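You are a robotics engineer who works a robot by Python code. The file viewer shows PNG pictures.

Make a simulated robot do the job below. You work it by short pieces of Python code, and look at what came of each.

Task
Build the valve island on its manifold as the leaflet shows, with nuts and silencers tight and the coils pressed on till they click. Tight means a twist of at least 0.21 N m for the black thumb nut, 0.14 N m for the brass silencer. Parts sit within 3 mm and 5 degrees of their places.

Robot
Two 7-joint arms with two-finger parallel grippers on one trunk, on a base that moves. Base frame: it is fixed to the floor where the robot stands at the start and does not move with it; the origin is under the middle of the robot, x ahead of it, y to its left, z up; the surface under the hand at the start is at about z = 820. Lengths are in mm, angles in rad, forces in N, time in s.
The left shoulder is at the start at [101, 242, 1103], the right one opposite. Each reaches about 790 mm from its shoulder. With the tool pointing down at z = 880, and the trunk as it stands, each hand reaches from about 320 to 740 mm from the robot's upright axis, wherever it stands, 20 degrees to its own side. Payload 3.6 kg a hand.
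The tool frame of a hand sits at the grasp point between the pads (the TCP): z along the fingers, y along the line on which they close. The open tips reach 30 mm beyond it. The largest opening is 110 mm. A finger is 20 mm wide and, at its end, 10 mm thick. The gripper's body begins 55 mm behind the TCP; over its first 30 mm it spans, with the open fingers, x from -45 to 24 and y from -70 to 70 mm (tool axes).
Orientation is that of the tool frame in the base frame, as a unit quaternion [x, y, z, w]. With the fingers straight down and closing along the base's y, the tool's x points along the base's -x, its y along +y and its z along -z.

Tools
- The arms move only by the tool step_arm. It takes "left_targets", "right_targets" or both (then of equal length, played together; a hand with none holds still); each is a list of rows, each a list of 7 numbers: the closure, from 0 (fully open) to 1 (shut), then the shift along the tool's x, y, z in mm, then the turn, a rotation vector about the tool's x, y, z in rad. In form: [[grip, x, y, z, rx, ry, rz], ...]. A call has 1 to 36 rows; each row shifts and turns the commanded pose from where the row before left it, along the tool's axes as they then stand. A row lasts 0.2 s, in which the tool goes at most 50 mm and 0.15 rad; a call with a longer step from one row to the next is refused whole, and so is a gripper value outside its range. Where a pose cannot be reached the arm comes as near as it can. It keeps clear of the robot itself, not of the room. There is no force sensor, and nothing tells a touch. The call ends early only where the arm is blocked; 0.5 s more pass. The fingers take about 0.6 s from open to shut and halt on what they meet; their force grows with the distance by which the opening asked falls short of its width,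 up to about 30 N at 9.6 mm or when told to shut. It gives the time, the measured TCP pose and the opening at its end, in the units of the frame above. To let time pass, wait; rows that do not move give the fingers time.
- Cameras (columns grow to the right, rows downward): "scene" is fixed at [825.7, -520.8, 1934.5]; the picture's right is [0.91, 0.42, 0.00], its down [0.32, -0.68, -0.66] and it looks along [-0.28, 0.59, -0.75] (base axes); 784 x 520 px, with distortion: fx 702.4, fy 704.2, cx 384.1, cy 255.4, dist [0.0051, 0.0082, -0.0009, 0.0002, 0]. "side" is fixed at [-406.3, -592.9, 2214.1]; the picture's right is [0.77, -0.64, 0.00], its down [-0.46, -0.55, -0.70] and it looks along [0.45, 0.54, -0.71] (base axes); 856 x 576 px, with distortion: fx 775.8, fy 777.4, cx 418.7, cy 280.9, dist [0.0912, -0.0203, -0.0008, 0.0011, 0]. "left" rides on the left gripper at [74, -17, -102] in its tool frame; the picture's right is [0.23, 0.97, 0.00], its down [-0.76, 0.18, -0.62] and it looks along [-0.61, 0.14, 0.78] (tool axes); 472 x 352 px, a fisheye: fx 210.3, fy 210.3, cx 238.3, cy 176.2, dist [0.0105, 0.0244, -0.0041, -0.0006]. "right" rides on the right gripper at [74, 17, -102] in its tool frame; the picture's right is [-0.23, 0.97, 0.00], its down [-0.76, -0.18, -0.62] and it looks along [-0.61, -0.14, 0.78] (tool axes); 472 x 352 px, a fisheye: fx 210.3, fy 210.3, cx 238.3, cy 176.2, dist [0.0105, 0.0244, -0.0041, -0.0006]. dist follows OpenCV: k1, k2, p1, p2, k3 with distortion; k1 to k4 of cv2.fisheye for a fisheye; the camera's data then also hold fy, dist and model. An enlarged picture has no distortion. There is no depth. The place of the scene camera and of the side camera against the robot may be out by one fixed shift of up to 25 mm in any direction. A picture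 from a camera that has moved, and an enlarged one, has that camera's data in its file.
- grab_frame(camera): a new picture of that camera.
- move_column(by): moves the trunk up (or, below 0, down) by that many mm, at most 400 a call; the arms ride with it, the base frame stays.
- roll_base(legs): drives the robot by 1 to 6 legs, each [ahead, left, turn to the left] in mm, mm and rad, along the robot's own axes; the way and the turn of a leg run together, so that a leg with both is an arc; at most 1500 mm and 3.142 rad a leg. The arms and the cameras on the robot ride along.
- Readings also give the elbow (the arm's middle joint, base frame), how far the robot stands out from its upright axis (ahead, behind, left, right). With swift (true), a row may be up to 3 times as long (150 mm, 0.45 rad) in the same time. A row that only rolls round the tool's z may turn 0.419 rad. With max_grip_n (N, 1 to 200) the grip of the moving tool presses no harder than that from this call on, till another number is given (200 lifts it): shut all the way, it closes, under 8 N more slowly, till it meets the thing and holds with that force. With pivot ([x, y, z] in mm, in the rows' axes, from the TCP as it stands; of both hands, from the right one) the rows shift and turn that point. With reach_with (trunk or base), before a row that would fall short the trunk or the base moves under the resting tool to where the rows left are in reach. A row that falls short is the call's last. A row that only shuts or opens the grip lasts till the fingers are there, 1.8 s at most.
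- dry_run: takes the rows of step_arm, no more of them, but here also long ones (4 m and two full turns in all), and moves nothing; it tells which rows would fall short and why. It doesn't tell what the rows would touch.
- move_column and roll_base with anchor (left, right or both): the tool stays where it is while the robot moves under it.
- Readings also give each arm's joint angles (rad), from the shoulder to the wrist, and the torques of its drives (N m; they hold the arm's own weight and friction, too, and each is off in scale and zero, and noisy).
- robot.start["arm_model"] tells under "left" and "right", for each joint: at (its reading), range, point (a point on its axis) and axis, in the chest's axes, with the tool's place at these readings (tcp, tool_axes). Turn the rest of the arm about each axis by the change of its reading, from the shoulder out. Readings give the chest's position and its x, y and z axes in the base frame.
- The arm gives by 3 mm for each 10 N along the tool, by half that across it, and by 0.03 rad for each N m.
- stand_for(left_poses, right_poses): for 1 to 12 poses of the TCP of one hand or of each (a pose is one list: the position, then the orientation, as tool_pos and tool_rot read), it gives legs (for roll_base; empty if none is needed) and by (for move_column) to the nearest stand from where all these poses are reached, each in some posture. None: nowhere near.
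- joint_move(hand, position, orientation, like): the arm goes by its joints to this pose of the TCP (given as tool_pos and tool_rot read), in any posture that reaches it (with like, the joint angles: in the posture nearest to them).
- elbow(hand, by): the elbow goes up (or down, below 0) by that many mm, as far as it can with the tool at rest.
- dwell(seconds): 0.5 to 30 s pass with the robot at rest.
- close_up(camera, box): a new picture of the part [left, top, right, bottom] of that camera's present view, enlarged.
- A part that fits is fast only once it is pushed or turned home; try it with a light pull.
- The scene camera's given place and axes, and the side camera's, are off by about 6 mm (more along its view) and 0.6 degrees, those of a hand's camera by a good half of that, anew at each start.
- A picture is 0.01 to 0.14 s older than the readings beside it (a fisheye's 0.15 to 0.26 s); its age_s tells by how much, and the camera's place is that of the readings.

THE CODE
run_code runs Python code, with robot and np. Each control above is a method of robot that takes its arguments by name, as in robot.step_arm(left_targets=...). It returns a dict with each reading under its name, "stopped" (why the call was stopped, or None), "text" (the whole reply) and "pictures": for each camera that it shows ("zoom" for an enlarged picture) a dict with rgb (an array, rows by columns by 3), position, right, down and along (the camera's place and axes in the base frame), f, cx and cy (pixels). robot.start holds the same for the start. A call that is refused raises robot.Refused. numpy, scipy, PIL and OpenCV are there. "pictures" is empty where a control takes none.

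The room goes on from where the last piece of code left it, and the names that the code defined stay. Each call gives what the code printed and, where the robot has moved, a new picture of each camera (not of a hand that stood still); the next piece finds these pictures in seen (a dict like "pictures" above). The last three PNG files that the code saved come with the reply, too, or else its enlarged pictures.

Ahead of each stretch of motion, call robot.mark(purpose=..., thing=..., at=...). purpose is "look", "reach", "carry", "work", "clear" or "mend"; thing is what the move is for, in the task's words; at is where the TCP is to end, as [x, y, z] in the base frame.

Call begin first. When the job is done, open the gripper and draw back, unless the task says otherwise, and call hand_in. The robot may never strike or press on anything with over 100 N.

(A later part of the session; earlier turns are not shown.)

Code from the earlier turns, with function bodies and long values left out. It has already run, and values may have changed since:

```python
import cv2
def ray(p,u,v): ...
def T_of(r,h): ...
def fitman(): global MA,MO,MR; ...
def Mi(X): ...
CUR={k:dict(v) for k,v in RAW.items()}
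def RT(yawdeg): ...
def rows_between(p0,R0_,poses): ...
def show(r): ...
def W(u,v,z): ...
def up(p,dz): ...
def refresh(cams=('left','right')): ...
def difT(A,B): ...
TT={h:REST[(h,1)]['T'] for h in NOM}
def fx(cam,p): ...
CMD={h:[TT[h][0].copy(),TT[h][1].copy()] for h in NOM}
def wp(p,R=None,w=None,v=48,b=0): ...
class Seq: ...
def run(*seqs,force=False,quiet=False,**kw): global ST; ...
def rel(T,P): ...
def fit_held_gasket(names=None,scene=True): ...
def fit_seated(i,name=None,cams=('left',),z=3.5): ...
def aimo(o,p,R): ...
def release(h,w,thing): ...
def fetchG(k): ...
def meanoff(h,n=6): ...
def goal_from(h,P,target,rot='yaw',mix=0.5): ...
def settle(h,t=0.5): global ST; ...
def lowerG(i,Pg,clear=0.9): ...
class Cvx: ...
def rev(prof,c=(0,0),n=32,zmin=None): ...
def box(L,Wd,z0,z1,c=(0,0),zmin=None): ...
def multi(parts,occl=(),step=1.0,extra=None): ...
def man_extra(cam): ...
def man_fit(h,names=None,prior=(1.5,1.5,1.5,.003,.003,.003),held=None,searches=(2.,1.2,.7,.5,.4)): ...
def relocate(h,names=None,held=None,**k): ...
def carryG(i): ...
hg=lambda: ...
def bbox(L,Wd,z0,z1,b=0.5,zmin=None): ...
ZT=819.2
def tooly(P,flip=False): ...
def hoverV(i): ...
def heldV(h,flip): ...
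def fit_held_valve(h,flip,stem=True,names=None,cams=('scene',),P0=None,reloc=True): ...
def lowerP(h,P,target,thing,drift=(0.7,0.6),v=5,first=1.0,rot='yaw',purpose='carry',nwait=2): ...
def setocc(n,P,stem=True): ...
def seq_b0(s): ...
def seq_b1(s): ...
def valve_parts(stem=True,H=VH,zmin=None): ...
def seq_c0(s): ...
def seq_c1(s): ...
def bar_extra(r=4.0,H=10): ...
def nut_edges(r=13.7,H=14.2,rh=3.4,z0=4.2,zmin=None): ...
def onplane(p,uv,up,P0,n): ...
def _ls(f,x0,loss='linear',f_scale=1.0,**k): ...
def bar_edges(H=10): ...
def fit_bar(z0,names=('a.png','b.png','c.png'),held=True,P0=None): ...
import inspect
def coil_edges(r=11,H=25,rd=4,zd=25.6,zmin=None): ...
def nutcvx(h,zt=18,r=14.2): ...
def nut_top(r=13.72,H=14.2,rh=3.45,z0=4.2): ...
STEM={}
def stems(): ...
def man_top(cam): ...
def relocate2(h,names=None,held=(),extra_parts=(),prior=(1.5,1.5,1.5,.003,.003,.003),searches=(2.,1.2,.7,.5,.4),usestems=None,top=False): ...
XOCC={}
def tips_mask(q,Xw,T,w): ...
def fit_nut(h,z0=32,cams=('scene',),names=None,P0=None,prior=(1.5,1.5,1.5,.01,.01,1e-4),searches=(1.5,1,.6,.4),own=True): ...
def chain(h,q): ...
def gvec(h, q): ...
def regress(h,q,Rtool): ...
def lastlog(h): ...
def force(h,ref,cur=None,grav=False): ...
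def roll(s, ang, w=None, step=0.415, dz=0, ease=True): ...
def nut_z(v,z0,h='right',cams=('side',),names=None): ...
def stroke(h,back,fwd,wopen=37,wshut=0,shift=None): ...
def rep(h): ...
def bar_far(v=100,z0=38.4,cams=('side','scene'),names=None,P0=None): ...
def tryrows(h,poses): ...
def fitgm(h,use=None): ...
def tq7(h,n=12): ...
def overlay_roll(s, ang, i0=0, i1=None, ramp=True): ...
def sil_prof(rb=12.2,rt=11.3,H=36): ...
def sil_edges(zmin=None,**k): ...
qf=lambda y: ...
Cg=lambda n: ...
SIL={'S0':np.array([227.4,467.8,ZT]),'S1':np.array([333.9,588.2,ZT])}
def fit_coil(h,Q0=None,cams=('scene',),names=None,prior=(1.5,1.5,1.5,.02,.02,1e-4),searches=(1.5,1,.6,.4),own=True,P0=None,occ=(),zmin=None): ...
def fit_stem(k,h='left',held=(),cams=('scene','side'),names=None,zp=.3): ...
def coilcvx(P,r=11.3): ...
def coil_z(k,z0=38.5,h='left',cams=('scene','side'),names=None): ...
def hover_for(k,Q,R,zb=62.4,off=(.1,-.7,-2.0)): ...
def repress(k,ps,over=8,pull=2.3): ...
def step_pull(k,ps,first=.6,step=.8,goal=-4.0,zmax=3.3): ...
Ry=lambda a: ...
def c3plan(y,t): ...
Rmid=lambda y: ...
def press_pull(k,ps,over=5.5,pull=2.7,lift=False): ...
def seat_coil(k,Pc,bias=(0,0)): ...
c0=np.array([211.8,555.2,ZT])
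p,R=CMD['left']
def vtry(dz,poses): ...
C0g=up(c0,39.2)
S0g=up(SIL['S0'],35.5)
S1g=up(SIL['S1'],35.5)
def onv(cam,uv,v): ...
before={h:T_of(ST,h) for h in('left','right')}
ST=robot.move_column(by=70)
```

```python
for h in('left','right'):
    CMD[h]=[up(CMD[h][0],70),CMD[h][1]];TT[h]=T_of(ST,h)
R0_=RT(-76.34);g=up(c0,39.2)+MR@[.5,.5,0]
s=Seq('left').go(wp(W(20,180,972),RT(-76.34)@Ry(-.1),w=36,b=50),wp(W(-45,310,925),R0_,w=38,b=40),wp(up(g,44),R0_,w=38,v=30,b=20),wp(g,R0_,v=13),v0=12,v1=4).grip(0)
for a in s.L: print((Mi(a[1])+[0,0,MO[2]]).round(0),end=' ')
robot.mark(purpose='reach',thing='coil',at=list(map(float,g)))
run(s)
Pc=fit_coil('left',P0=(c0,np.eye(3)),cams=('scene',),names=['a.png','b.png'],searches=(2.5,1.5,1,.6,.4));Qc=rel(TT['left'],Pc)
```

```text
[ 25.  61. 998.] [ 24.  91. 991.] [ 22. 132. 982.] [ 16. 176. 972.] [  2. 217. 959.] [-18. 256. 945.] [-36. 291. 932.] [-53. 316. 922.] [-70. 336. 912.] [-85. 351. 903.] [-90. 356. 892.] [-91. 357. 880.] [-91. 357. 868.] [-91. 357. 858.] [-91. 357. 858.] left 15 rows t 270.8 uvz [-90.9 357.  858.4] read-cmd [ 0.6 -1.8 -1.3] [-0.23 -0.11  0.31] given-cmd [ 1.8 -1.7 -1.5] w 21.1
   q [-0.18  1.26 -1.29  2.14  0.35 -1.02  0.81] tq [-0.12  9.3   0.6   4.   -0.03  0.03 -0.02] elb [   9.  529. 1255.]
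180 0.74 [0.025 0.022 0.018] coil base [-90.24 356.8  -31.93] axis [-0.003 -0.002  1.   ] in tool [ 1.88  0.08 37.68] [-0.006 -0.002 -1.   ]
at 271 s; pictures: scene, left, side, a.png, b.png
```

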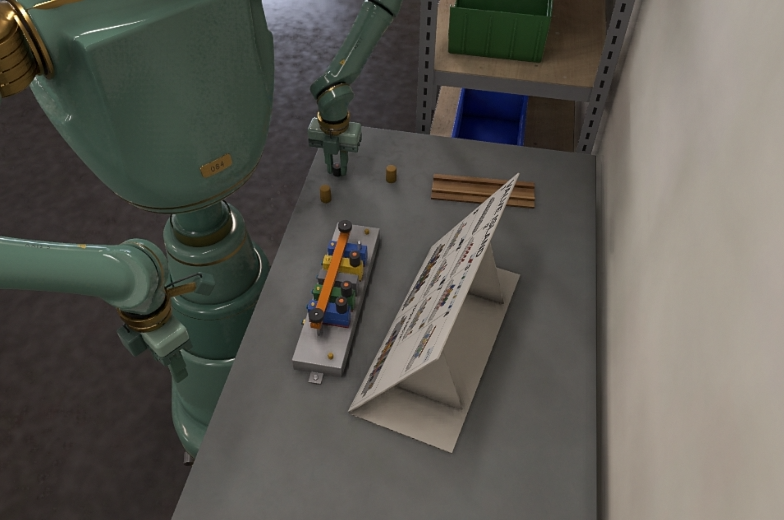

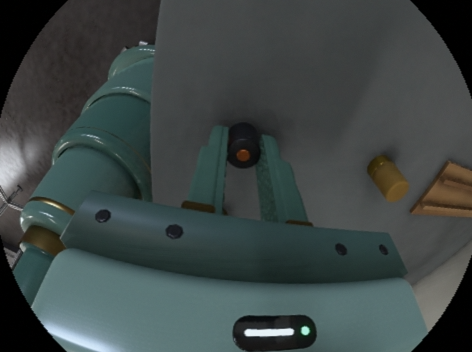

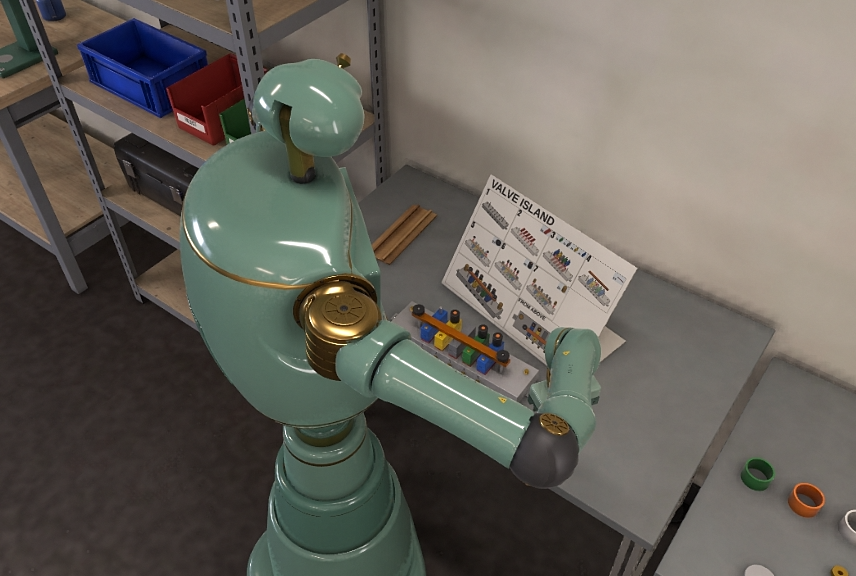

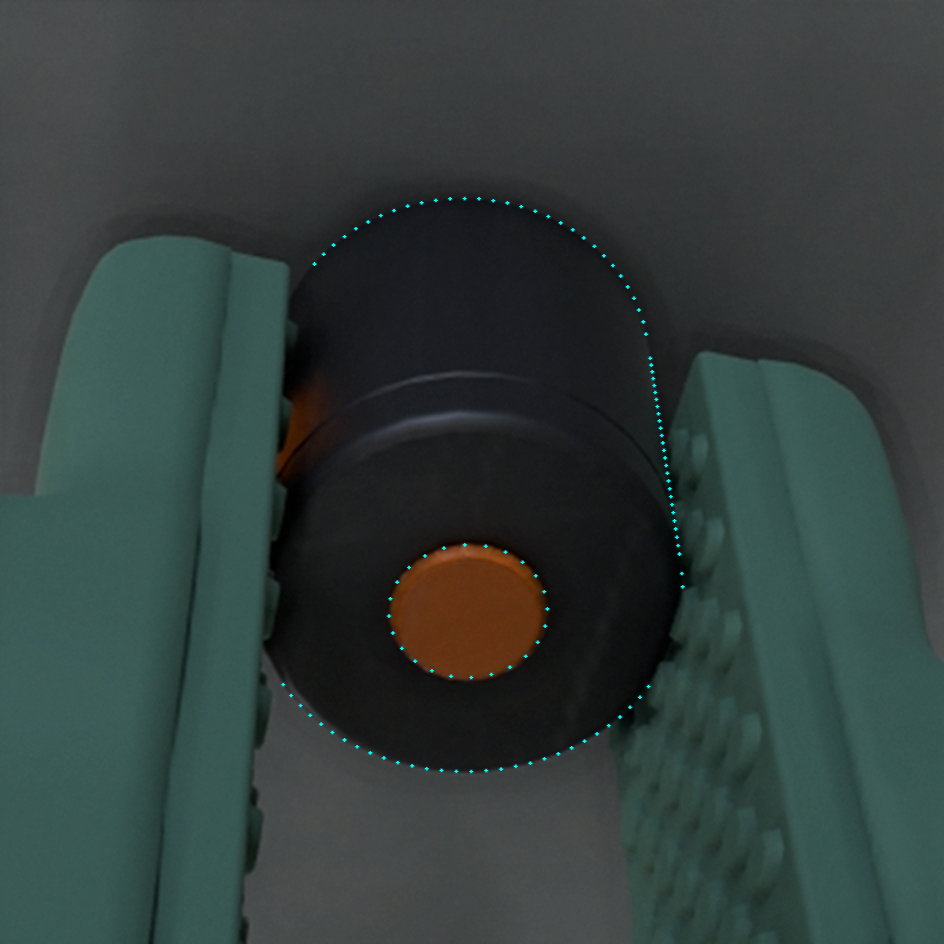

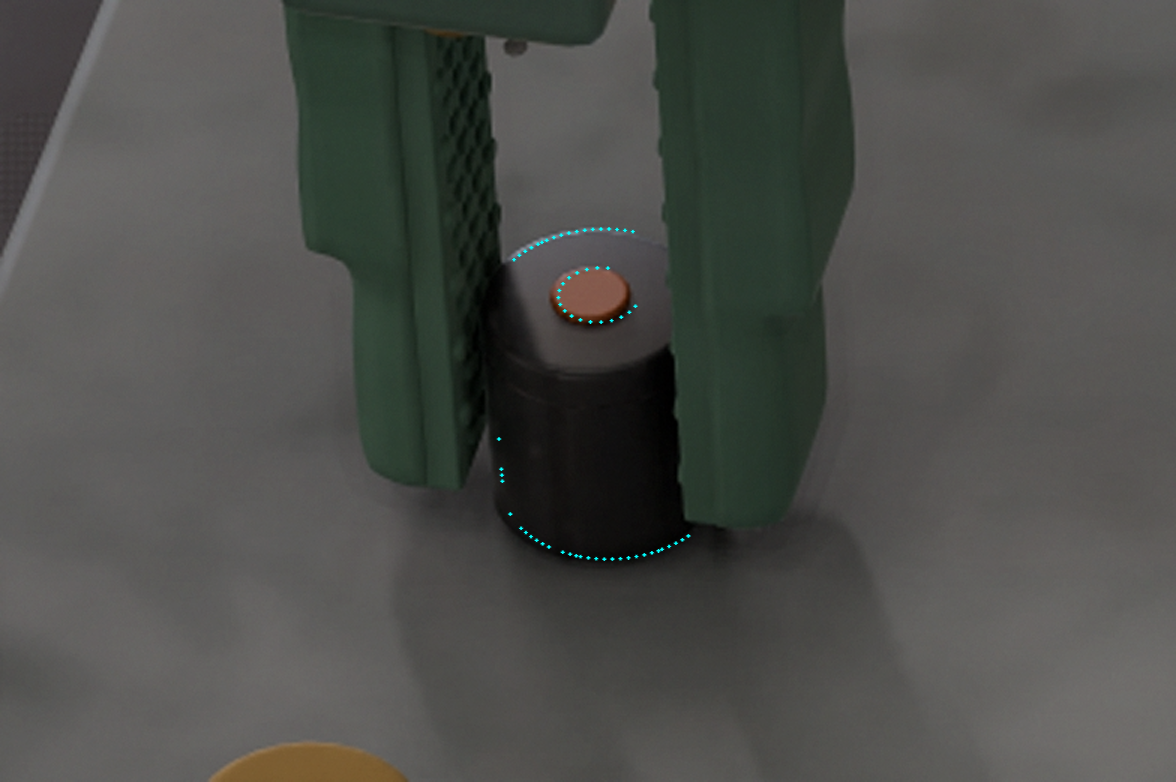

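```python
p,R=CMD['left'];hv=hover_for(76.6,Qc,R,off=(0,-1.0,-1.6));print(Mi(hv))
s=Seq('left').go(wp(up(p,52),R,v=28,b=24),wp(W(-25,300,935),R,v=44,b=40),wp(W(30,170,966),R,v=42,b=35),wp(up(hv,11),R,v=26,b=8),wp(hv,R,v=5),v0=6,v1=3).wait(1)
for a in s.L: print((Mi(a[1])+[0,0,MO[2]]).round(0),end=' ')
robot.mark(purpose='carry',thing='coil',at=list(map(float,hv)))
run(s);REF=lastlog('left')
Pc=fit_coil('left',Qc,cams=('scene','side'),own=False,names=['a.png','b.png'],prior=(1.5,1.5,1.5,.015,.015,1e-4),searches=(2.5,1.5,1,.6,.4));print(STEM[76.6])
```

```text
[ 25.12133861  76.12444195 101.68009607]
[-91. 357. 870.] [-90. 357. 894.] [-78. 345. 915.] [-49. 321. 926.] [-24. 290. 937.] [ -6. 256. 946.] [  9. 220. 954.] [ 22. 185. 962.] [ 28. 159. 965.] [ 28. 134. 965.] [ 27. 110. 965.] [ 26.  88. 964.] [ 25.  78. 962.] [ 25.  76. 957.] [ 25.  76. 953.] [ 25.  76. 953.] left 16 rows t 274.4 uvz [ 25.1  76.1 953. ] read-cmd [-0.2 -2.4 -0.1] [-0.3  -0.2   0.31] given-cmd [ 0.1 -1.1 -1.5] w 21.1
   q [ 0.55  0.74 -1.13  2.04  1.38 -1.91  0.83] tq [ 7.93  3.75  5.51  4.   -0.07  0.07 -0.02] elb [  65.  359. 1164.]
128 0.77 [0.032 0.037 0.034] coil base [24.27 76.3  63.18] axis [0.003 0.005 1.   ] in tool [ 2.27 -0.34 37.93] [-0.     0.005 -1.   ]
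[25.2 77. ]
at 274 s; pictures: scene, left, side, a.png, b.png
```

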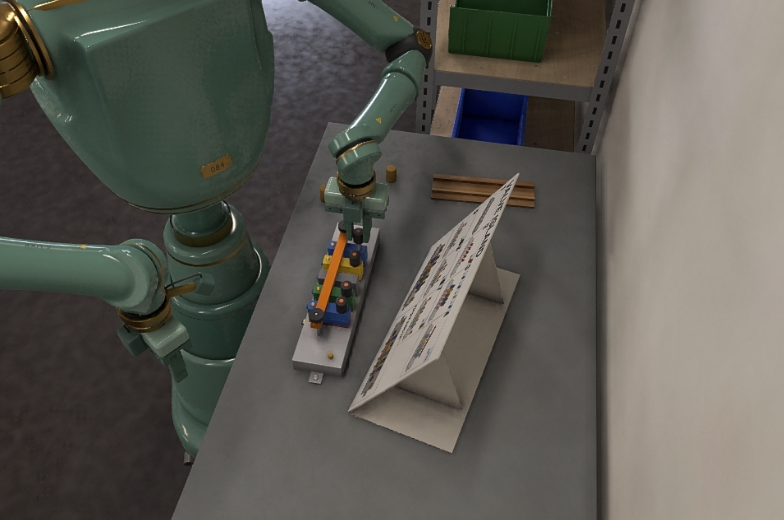

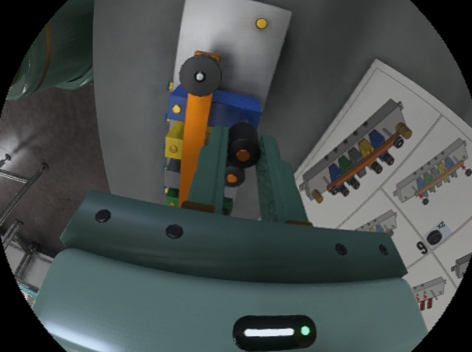

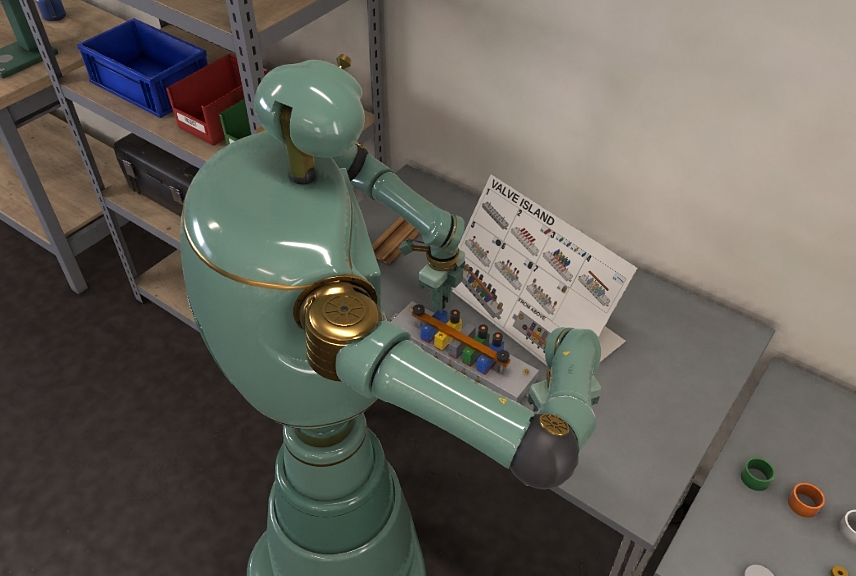

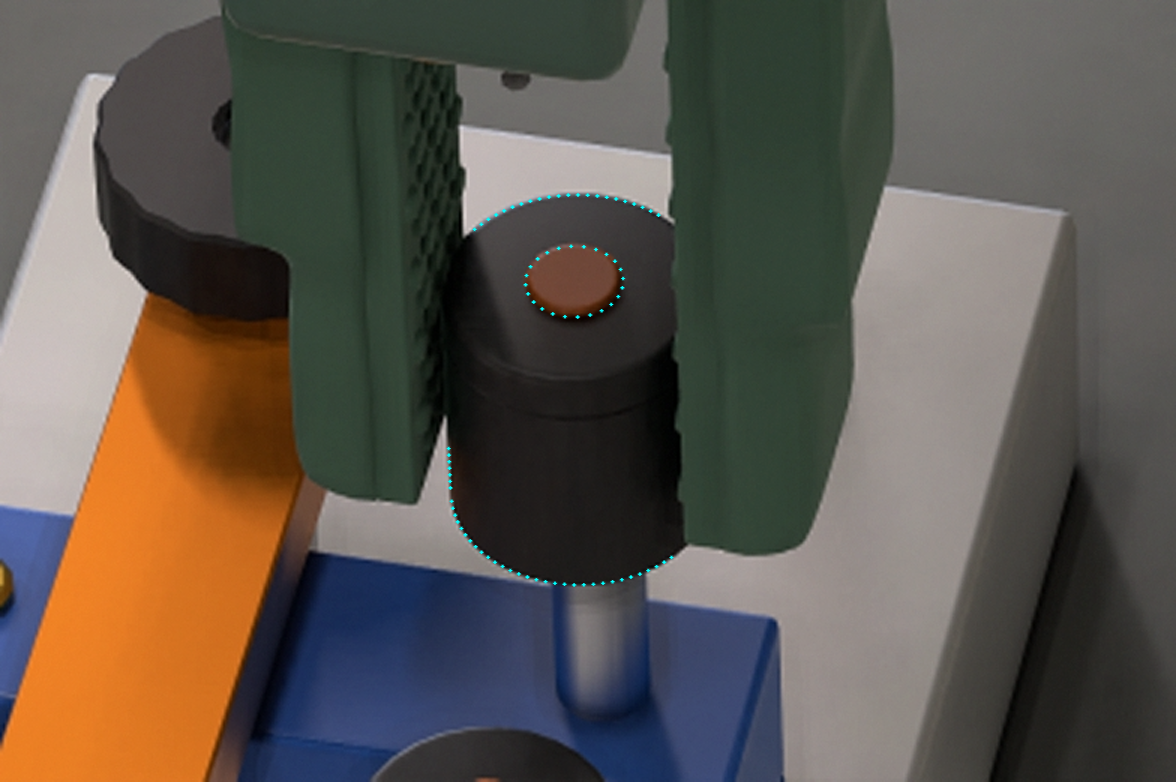

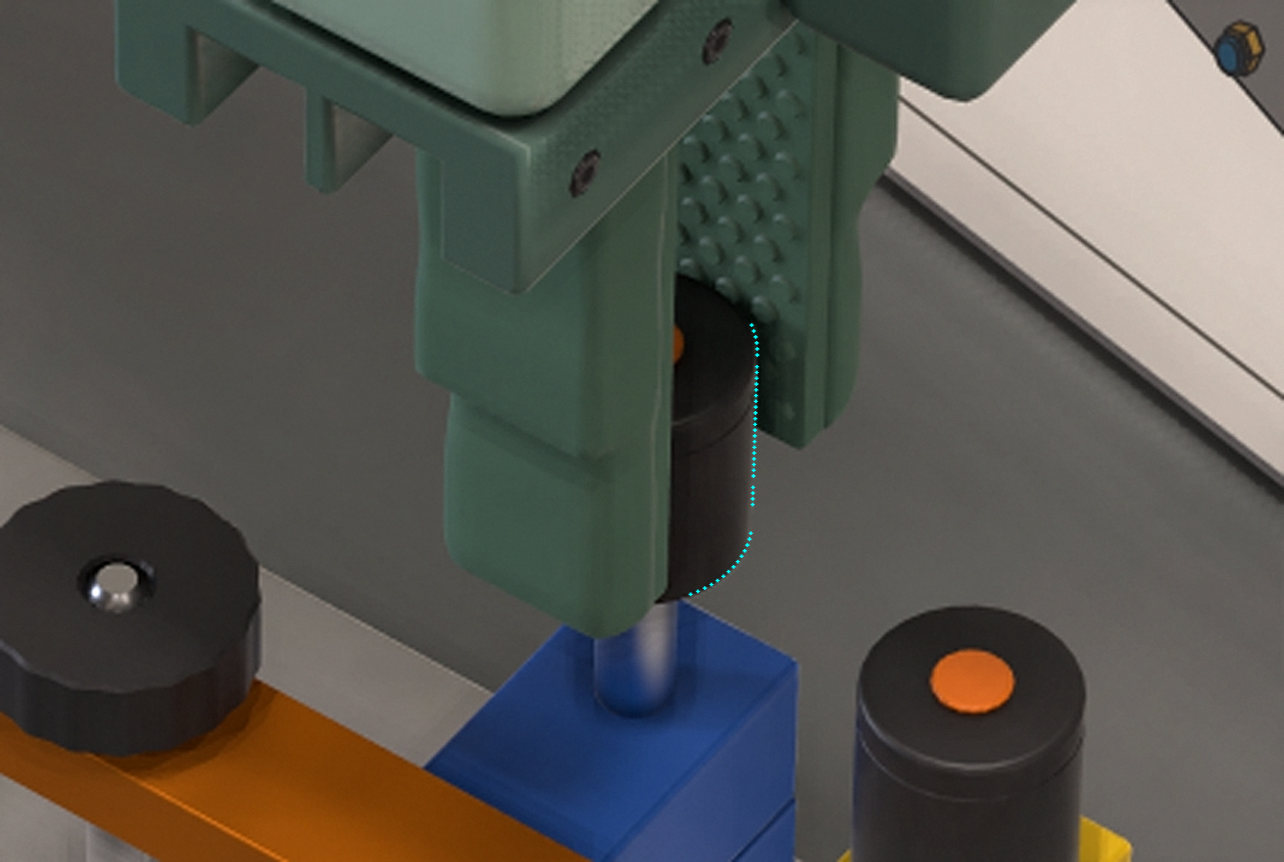

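```python
ps,ok=seat_coil(76.6,Pc,bias=(-.1,-.4));print(ok)
```

```text
left 3 rows t 275.4 uvz [ 26.   76.4 943.1] read-cmd [ 0.3 -1.2  0.6] [-0.41  0.03  0.15] given-cmd [ 1.3  0.6 -0.1] w 21.1
   q [ 0.53  0.74 -1.13  2.02  1.35 -1.87  0.8 ] tq [ 7.48  4.07  4.62  3.74 -0.01 -0.34 -0.02] elb [  64.  363. 1161.]
force on tool uvz [ 0.9 -1.4  0.3] moment [-0.23  0.21  0.03] dtq [-0.45  0.32 -0.89 -0.26  0.06 -0.41  0.  ]
left 6 rows t 276.7 uvz [ 26.   76.4 923.1] read-cmd [-1.  -1.9  6.2] [-0.32 -0.04  0.15] given-cmd [ 0.1 -0.8  4.2] w 21.1
   q [ 0.51  0.72 -1.14  1.97  1.3  -1.83  0.76] tq [ 4.    3.72  1.85  0.38 -0.35  0.07 -0.06] elb [  58.  363. 1157.]
force on tool uvz [ 0.1  2.7 18.3] moment [-0.17  0.23  0.06] dtq [-3.93 -0.03 -3.66 -3.62 -0.28  0.   -0.04]
116 0.7 [0.025 0.028 0.034] coil base [25.18 76.74 38.99] axis [0.002 0.004 1.   ] in tool [ 1.9   0.18 38.3 ] [-0.003  0.002 -1.   ]
left 4 rows t 277.6 uvz [ 26.   76.4 931.3] read-cmd [-0.9 -1.9 -2. ] [-0.32 -0.04  0.15] given-cmd [ 0.1 -0.7 -3.9] w 21.1
   q [ 0.51  0.72 -1.14  1.98  1.3  -1.83  0.77] tq [ 8.13  4.58  5.8   4.32 -0.1  -0.53 -0.04] elb [  59.  362. 1156.]
force on tool uvz [-0.  -2.8 -3.9] moment [-0.15  0.15  0.03] dtq [ 0.2   0.83  0.29  0.32 -0.03 -0.6  -0.02]
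111 0.75 [0.026 0.028 0.034] coil base [25.19 76.75 39.  ] axis [0.003 0.004 1.   ] in tool [ 1.91  0.15 38.31] [-0.003  0.002 -1.   ]
pressed z 38.99 pulled z 39.0 F -3.9
True
at 278 s; pictures: scene, left, side, a.png, b.png
```

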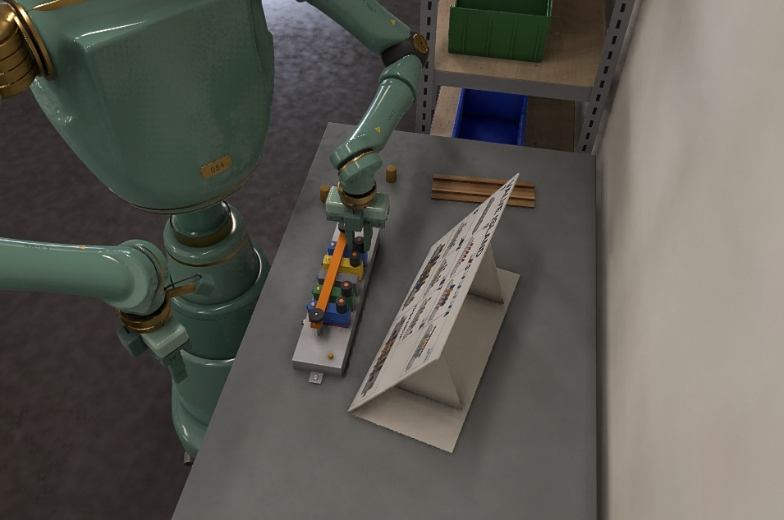

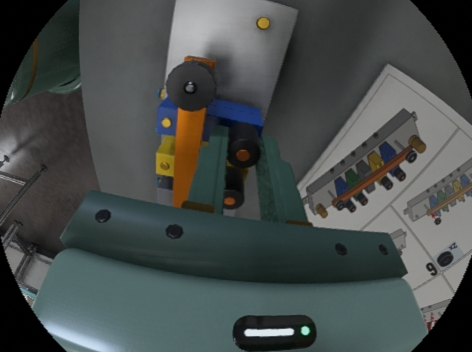

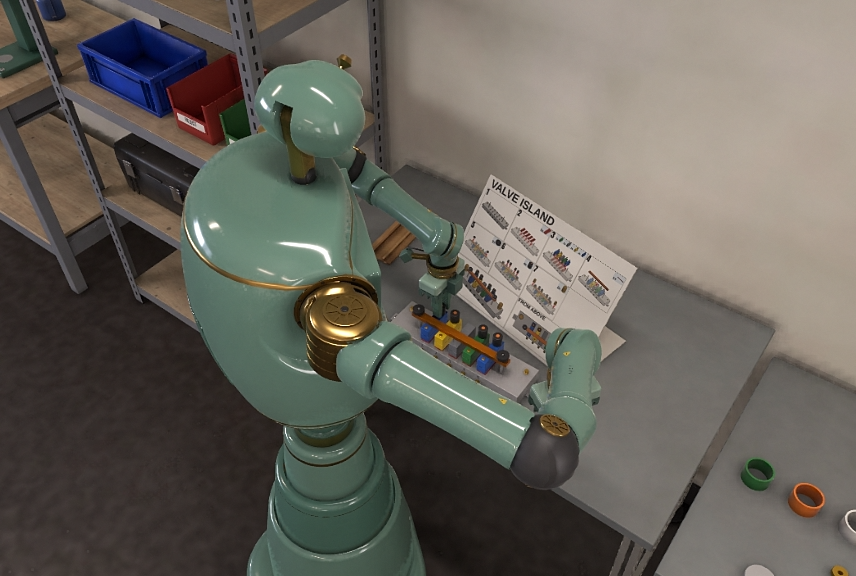

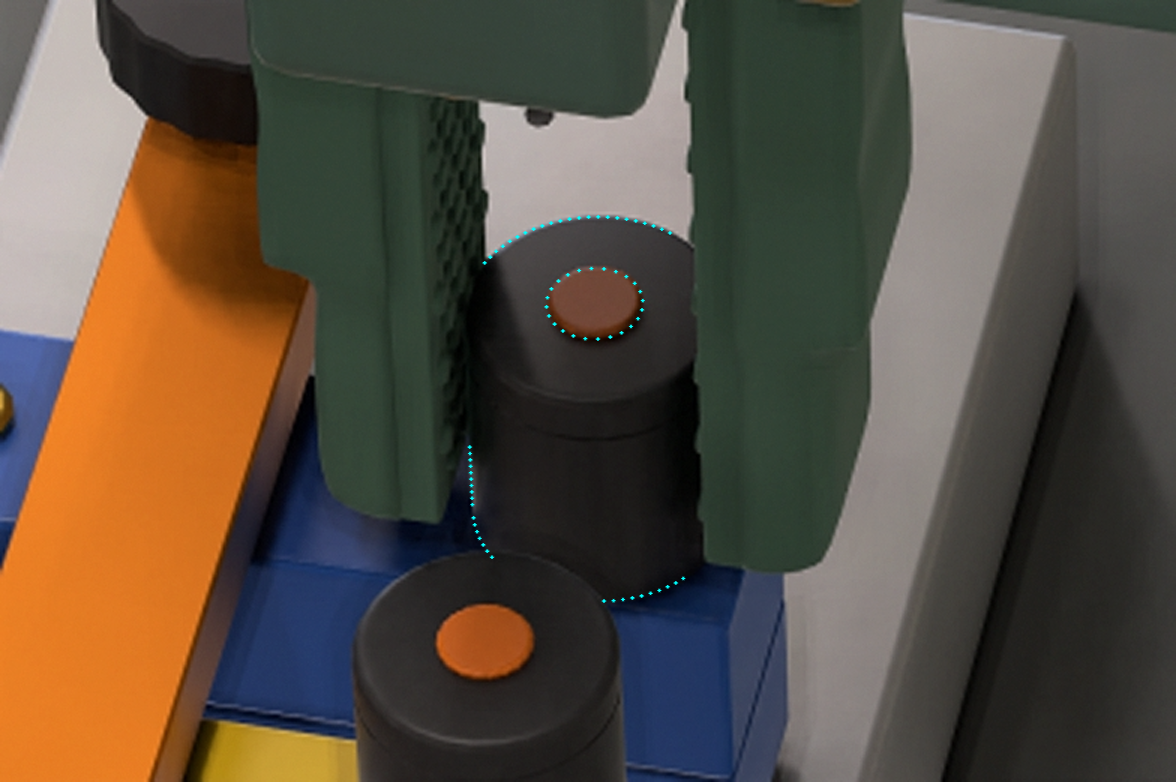

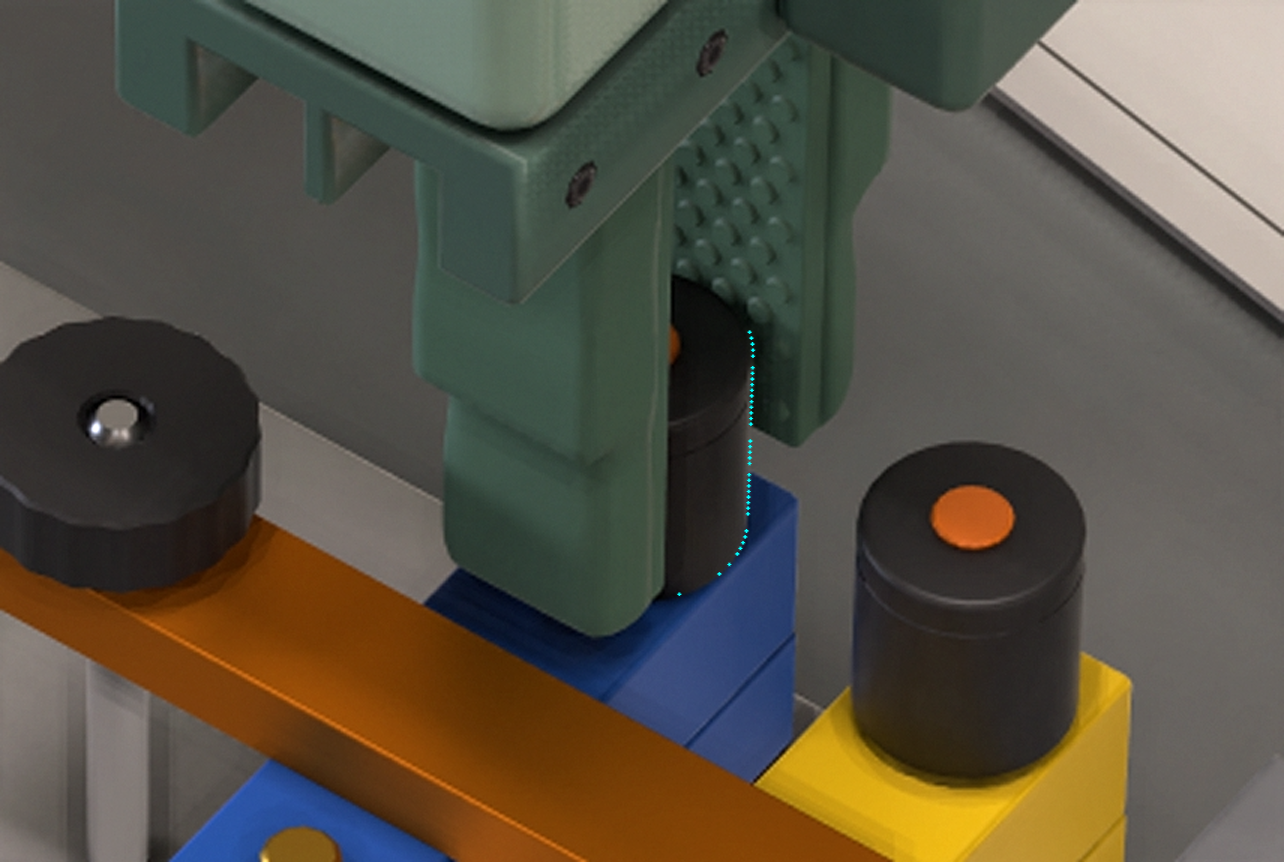

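```python
p,R=CMD['left']
robot.mark(purpose='work',thing='coil',at=list(map(float,up(p,1.1))))
run(Seq('left').go(wp(up(p,1.1),R,v=1.2),v0=1.2,v1=1.2).wait(1));f=force('left',REF);z=coil_z(76.6,z0=39.8)
print(ST["left joints allow a turn about the tool's z of"] if "left joints allow a turn about the tool's z of" in ST else None)
```

```text
left 2 rows t 278.1 uvz [ 26.   76.4 932.4] read-cmd [-1.1 -0.   0.2] [-0.32 -0.04  0.15] given-cmd [ 0.4  0.4 -1.3] w 21.1
   q [ 0.51  0.73 -1.14  1.98  1.31 -1.84  0.78] tq [ 7.75  4.07  4.94  3.69  0.02 -0.16 -0.07] elb [  59.  363. 1156.]
force on tool uvz [ 0.1 -0.8  0.4] moment [-0.14  0.01  0.06] dtq [-0.18  0.32 -0.57 -0.31  0.09 -0.23 -0.05]
136 0.74 [0.027 0.029 0.032] coil base [25.3 77.4 42.5] axis [0.005 0.007 1.   ] in tool [ 0.95 -0.1  38.28] [ 0.001  0.004 -1.   ]
[3.84, -2.793]
at 278 s; pictures: scene, left, side, 979_zoom.png, 980_zoom.png
```

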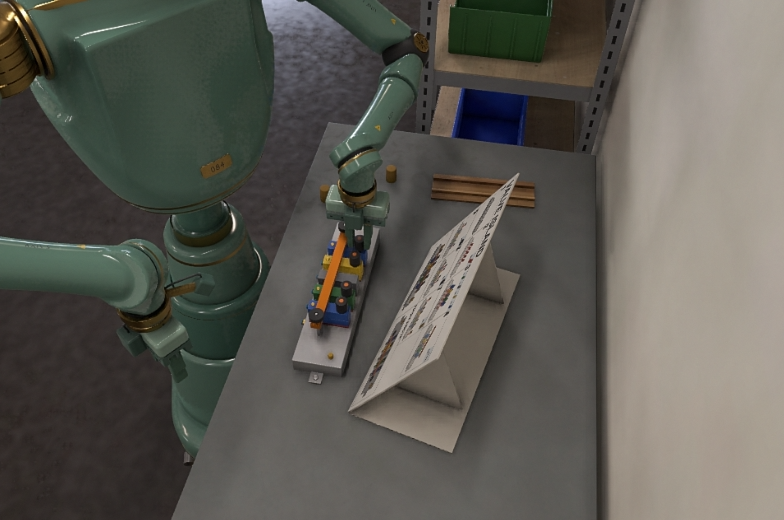

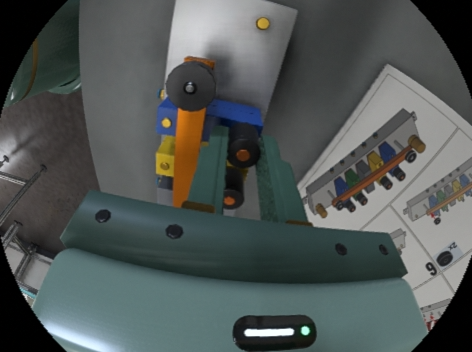

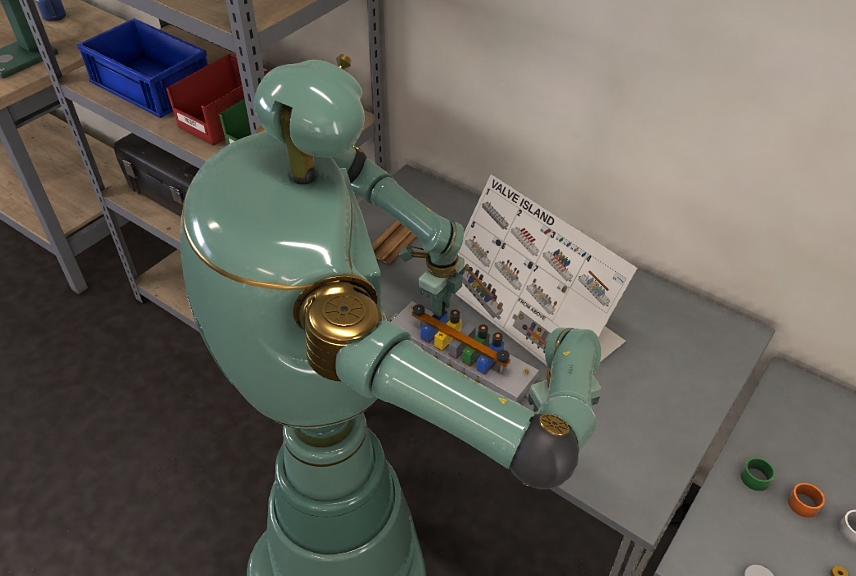

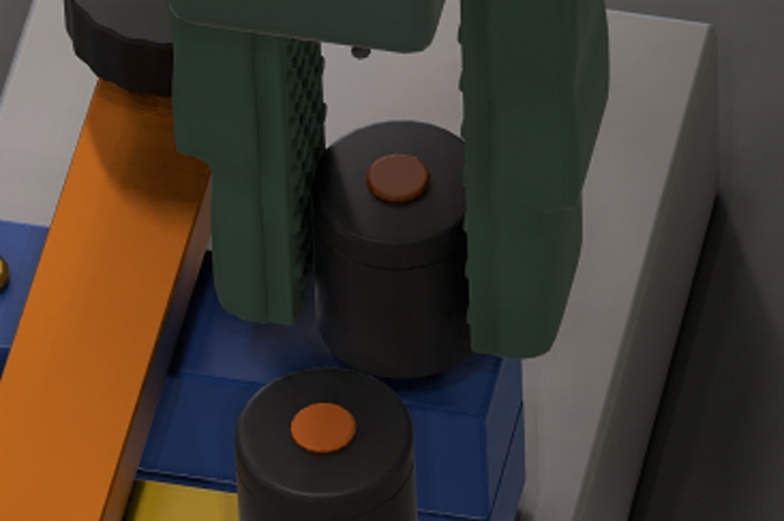

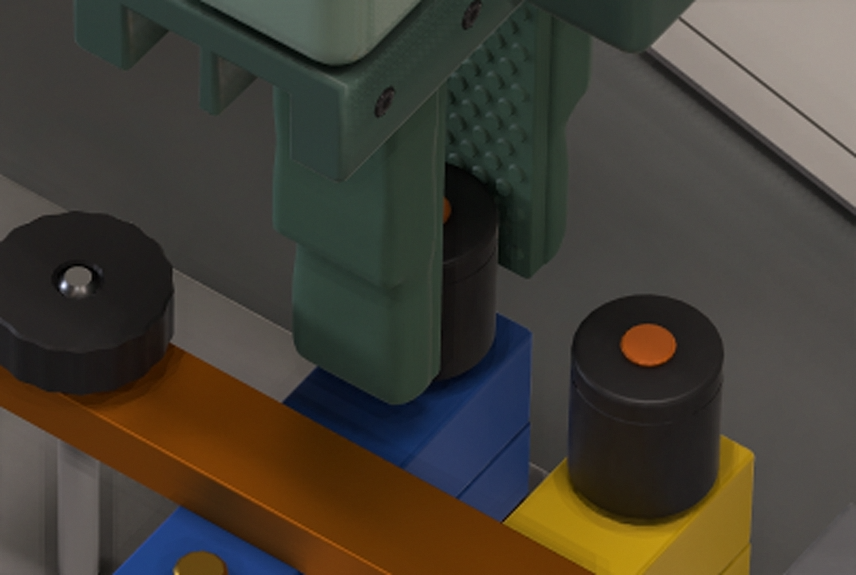

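```python
ps=np.r_[ps[:2],932.4-(42.5-39.0)]+MR@[-.1,-.4,0];R=CMD['left'][1]
robot.mark(purpose='work',thing='coil',at=list(map(float,up(ps,-11))))
run(Seq('left').go(wp(up(ps,22.5),R,v=9),v0=6,v1=4).go(wp(up(ps,2),R,v=6),wp(up(ps,-11),R,v=3.5),v0=4,v1=2.5).wait(1));f=force('left',REF);z1=coil_z(76.6)
print(step_pull(76.6,ps,first=1.8,step=.8,goal=-20,zmax=4.1))
_=coil_z(76.6,z0=40.5,names=['a.png','b.png'])
```

```text
left 12 rows t 280.7 uvz [ 25.9  76.  917.9] read-cmd [-0.6 -1.   8. ] [-0.46 -0.22  0.31] given-cmd [ 0.2 -1.2  7. ] w 21.1
   q [ 0.51  0.72 -1.14  1.96  1.29 -1.82  0.75] tq [ 2.83  4.64  1.19 -0.26 -0.49  0.23 -0.09] elb [  56.  359. 1155.]
force on tool uvz [-0.3  1.6 22.2] moment [0.2  0.22 0.07] dtq [-5.1   0.89 -4.32 -4.26 -0.42  0.16 -0.07]
108 0.83 [0.025 0.028 0.032] coil base [25.23 76.64 38.98] axis [0.002 0.002 1.   ] in tool [ 1.88 -0.11 35.27] [-0.006  0.004 -1.   ]
force on tool uvz [ 0.7  1.9 -0.3] moment [-0.43  0.1   0.01] dtq [ 0.73 -1.01 -0.36  0.03  0.1  -0.12  0.02]
123 0.81 [0.03  0.029 0.031] coil base [25.47 76.57 42.75] axis [0.004 0.004 1.   ] in tool [ 1.97 -0.97 34.99] [-0.001  0.003 -1.   ]
  lift 1.8 F -0.3 z 42.75
False
124 0.83 [0.029 0.029 0.031] coil base [25.48 76.56 42.77] axis [0.005 0.005 1.   ] in tool [ 1.95 -0.97 34.97] [-0.     0.004 -1.   ]
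at 282 s; pictures: scene, side, a.png, b.png
```

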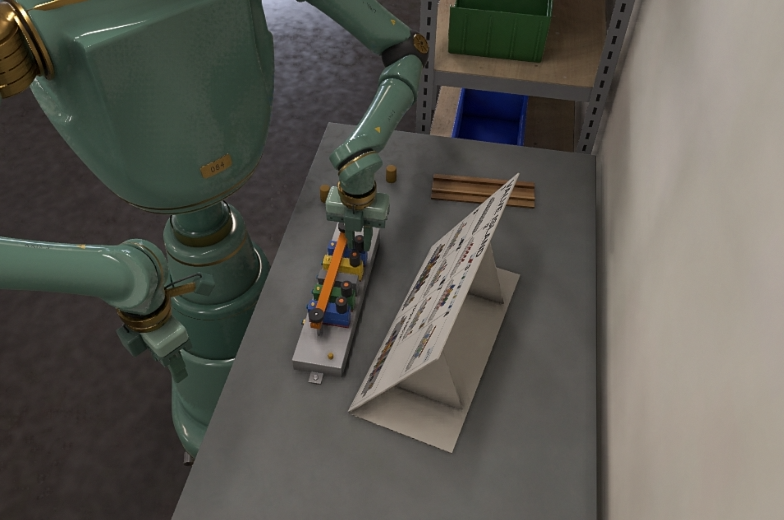

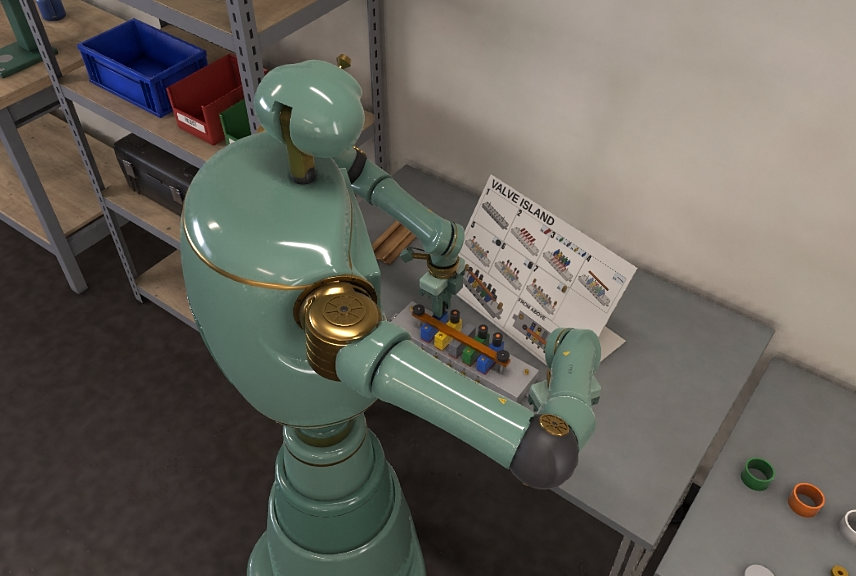

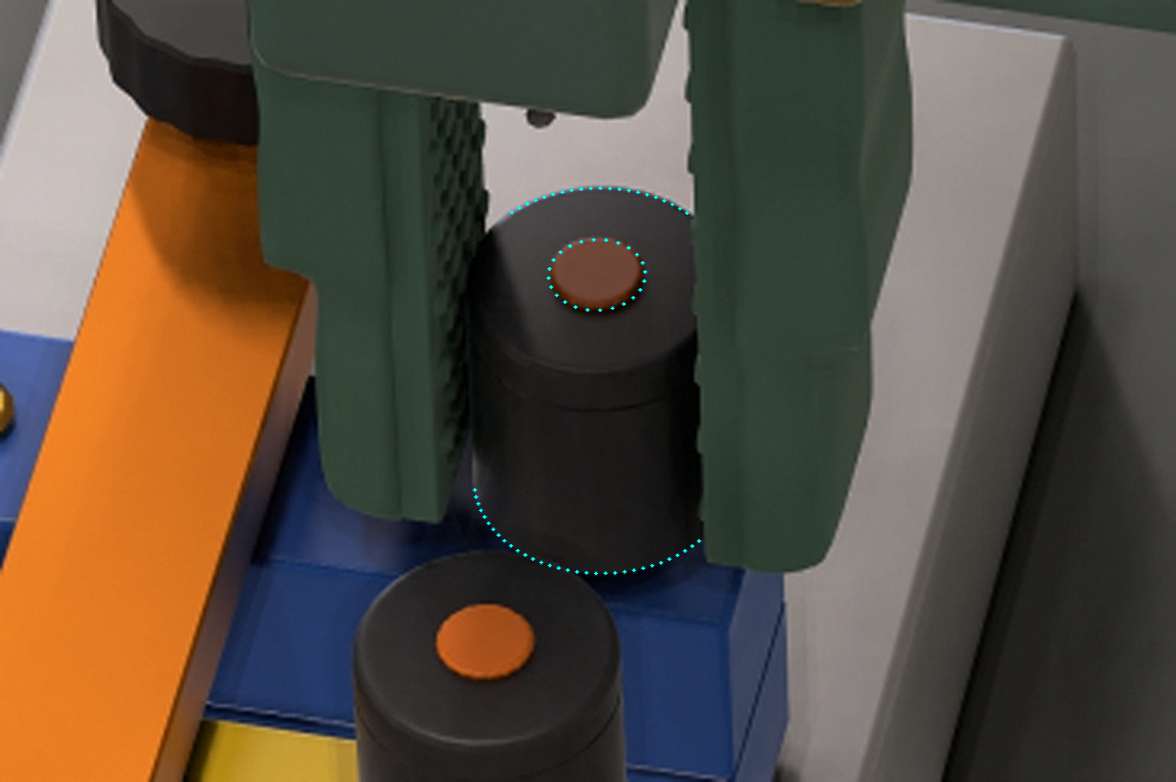

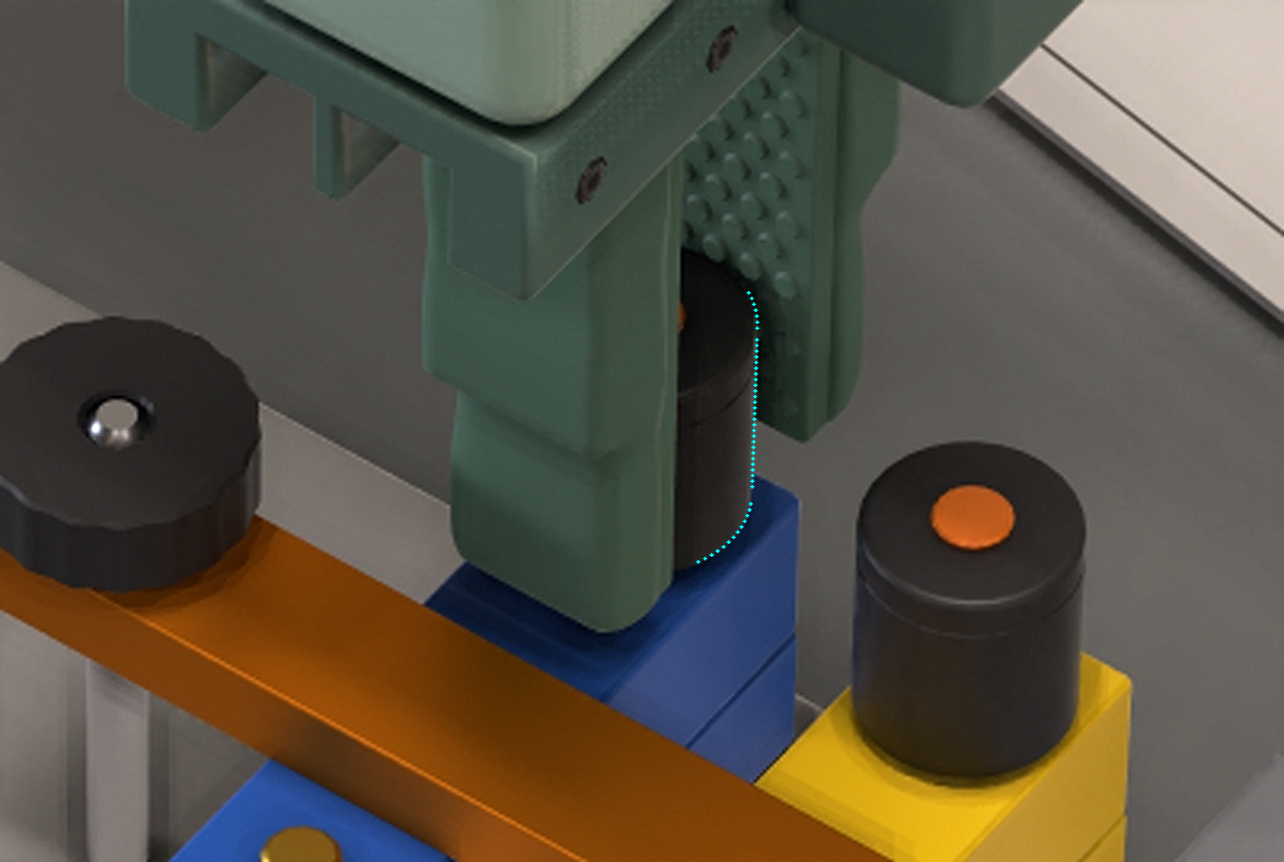

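```python
p=CMD['left'][0];ps=np.r_[p[:2],p[2]-(42.76-39.0)]+MR@[-.15,.1,0]
print(press_pull(76.6,ps,over=5.5,pull=1.7,lift=True))
```

```text
left 10 rows t 284.0 uvz [ 25.7  76.1 921.4] read-cmd [-1.1 -0.9  3.4] [-0.23 -0.11  0.31] given-cmd [ 0.7 -1.3  3.8] w 21.0
   q [ 0.51  0.72 -1.14  1.96  1.29 -1.82  0.76] tq [ 5.13  3.85  2.37  1.78 -0.13  0.13  0.06] elb [  58.  361. 1155.]
force on tool uvz [ 1.4  0.9 12.1] moment [-0.09  0.28 -0.05] dtq [-2.8   0.1  -3.14 -2.22 -0.06  0.06  0.08]
108 0.8 [0.025 0.028 0.033] coil base [25.26 76.61 39.01] axis [0.002 0.005 1.   ] in tool [ 1.51  0.23 34.66] [-0.     0.004 -1.   ]
left 4 rows t 285.1 uvz [ 25.7  76.1 928.6] read-cmd [-1.6 -1.1 -0.9] [-0.32 -0.04  0.31] given-cmd [ 0.  -0.6 -1.6] w 21.0
   q [ 0.52  0.72 -1.14  1.97  1.3  -1.82  0.77] tq [ 8.2   3.63  5.22  3.78  0.06 -0.13 -0.01] elb [  59.  360. 1157.]
force on tool uvz [ 0.1  0.1 -0.4] moment [-0.28 -0.02  0.01] dtq [ 0.27 -0.12 -0.29 -0.22  0.13 -0.2   0.01]
152 0.76 [0.024 0.026 0.031] coil base [25.17 77.25 41.57] axis [0.003 0.006 1.   ] in tool [ 1.97  0.74 34.62] [ 0.     0.003 -1.   ]
pressed z 39.01 pulled z 41.57 F -0.4
False
at 285 s; pictures: scene, side, a.png, b.png
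```

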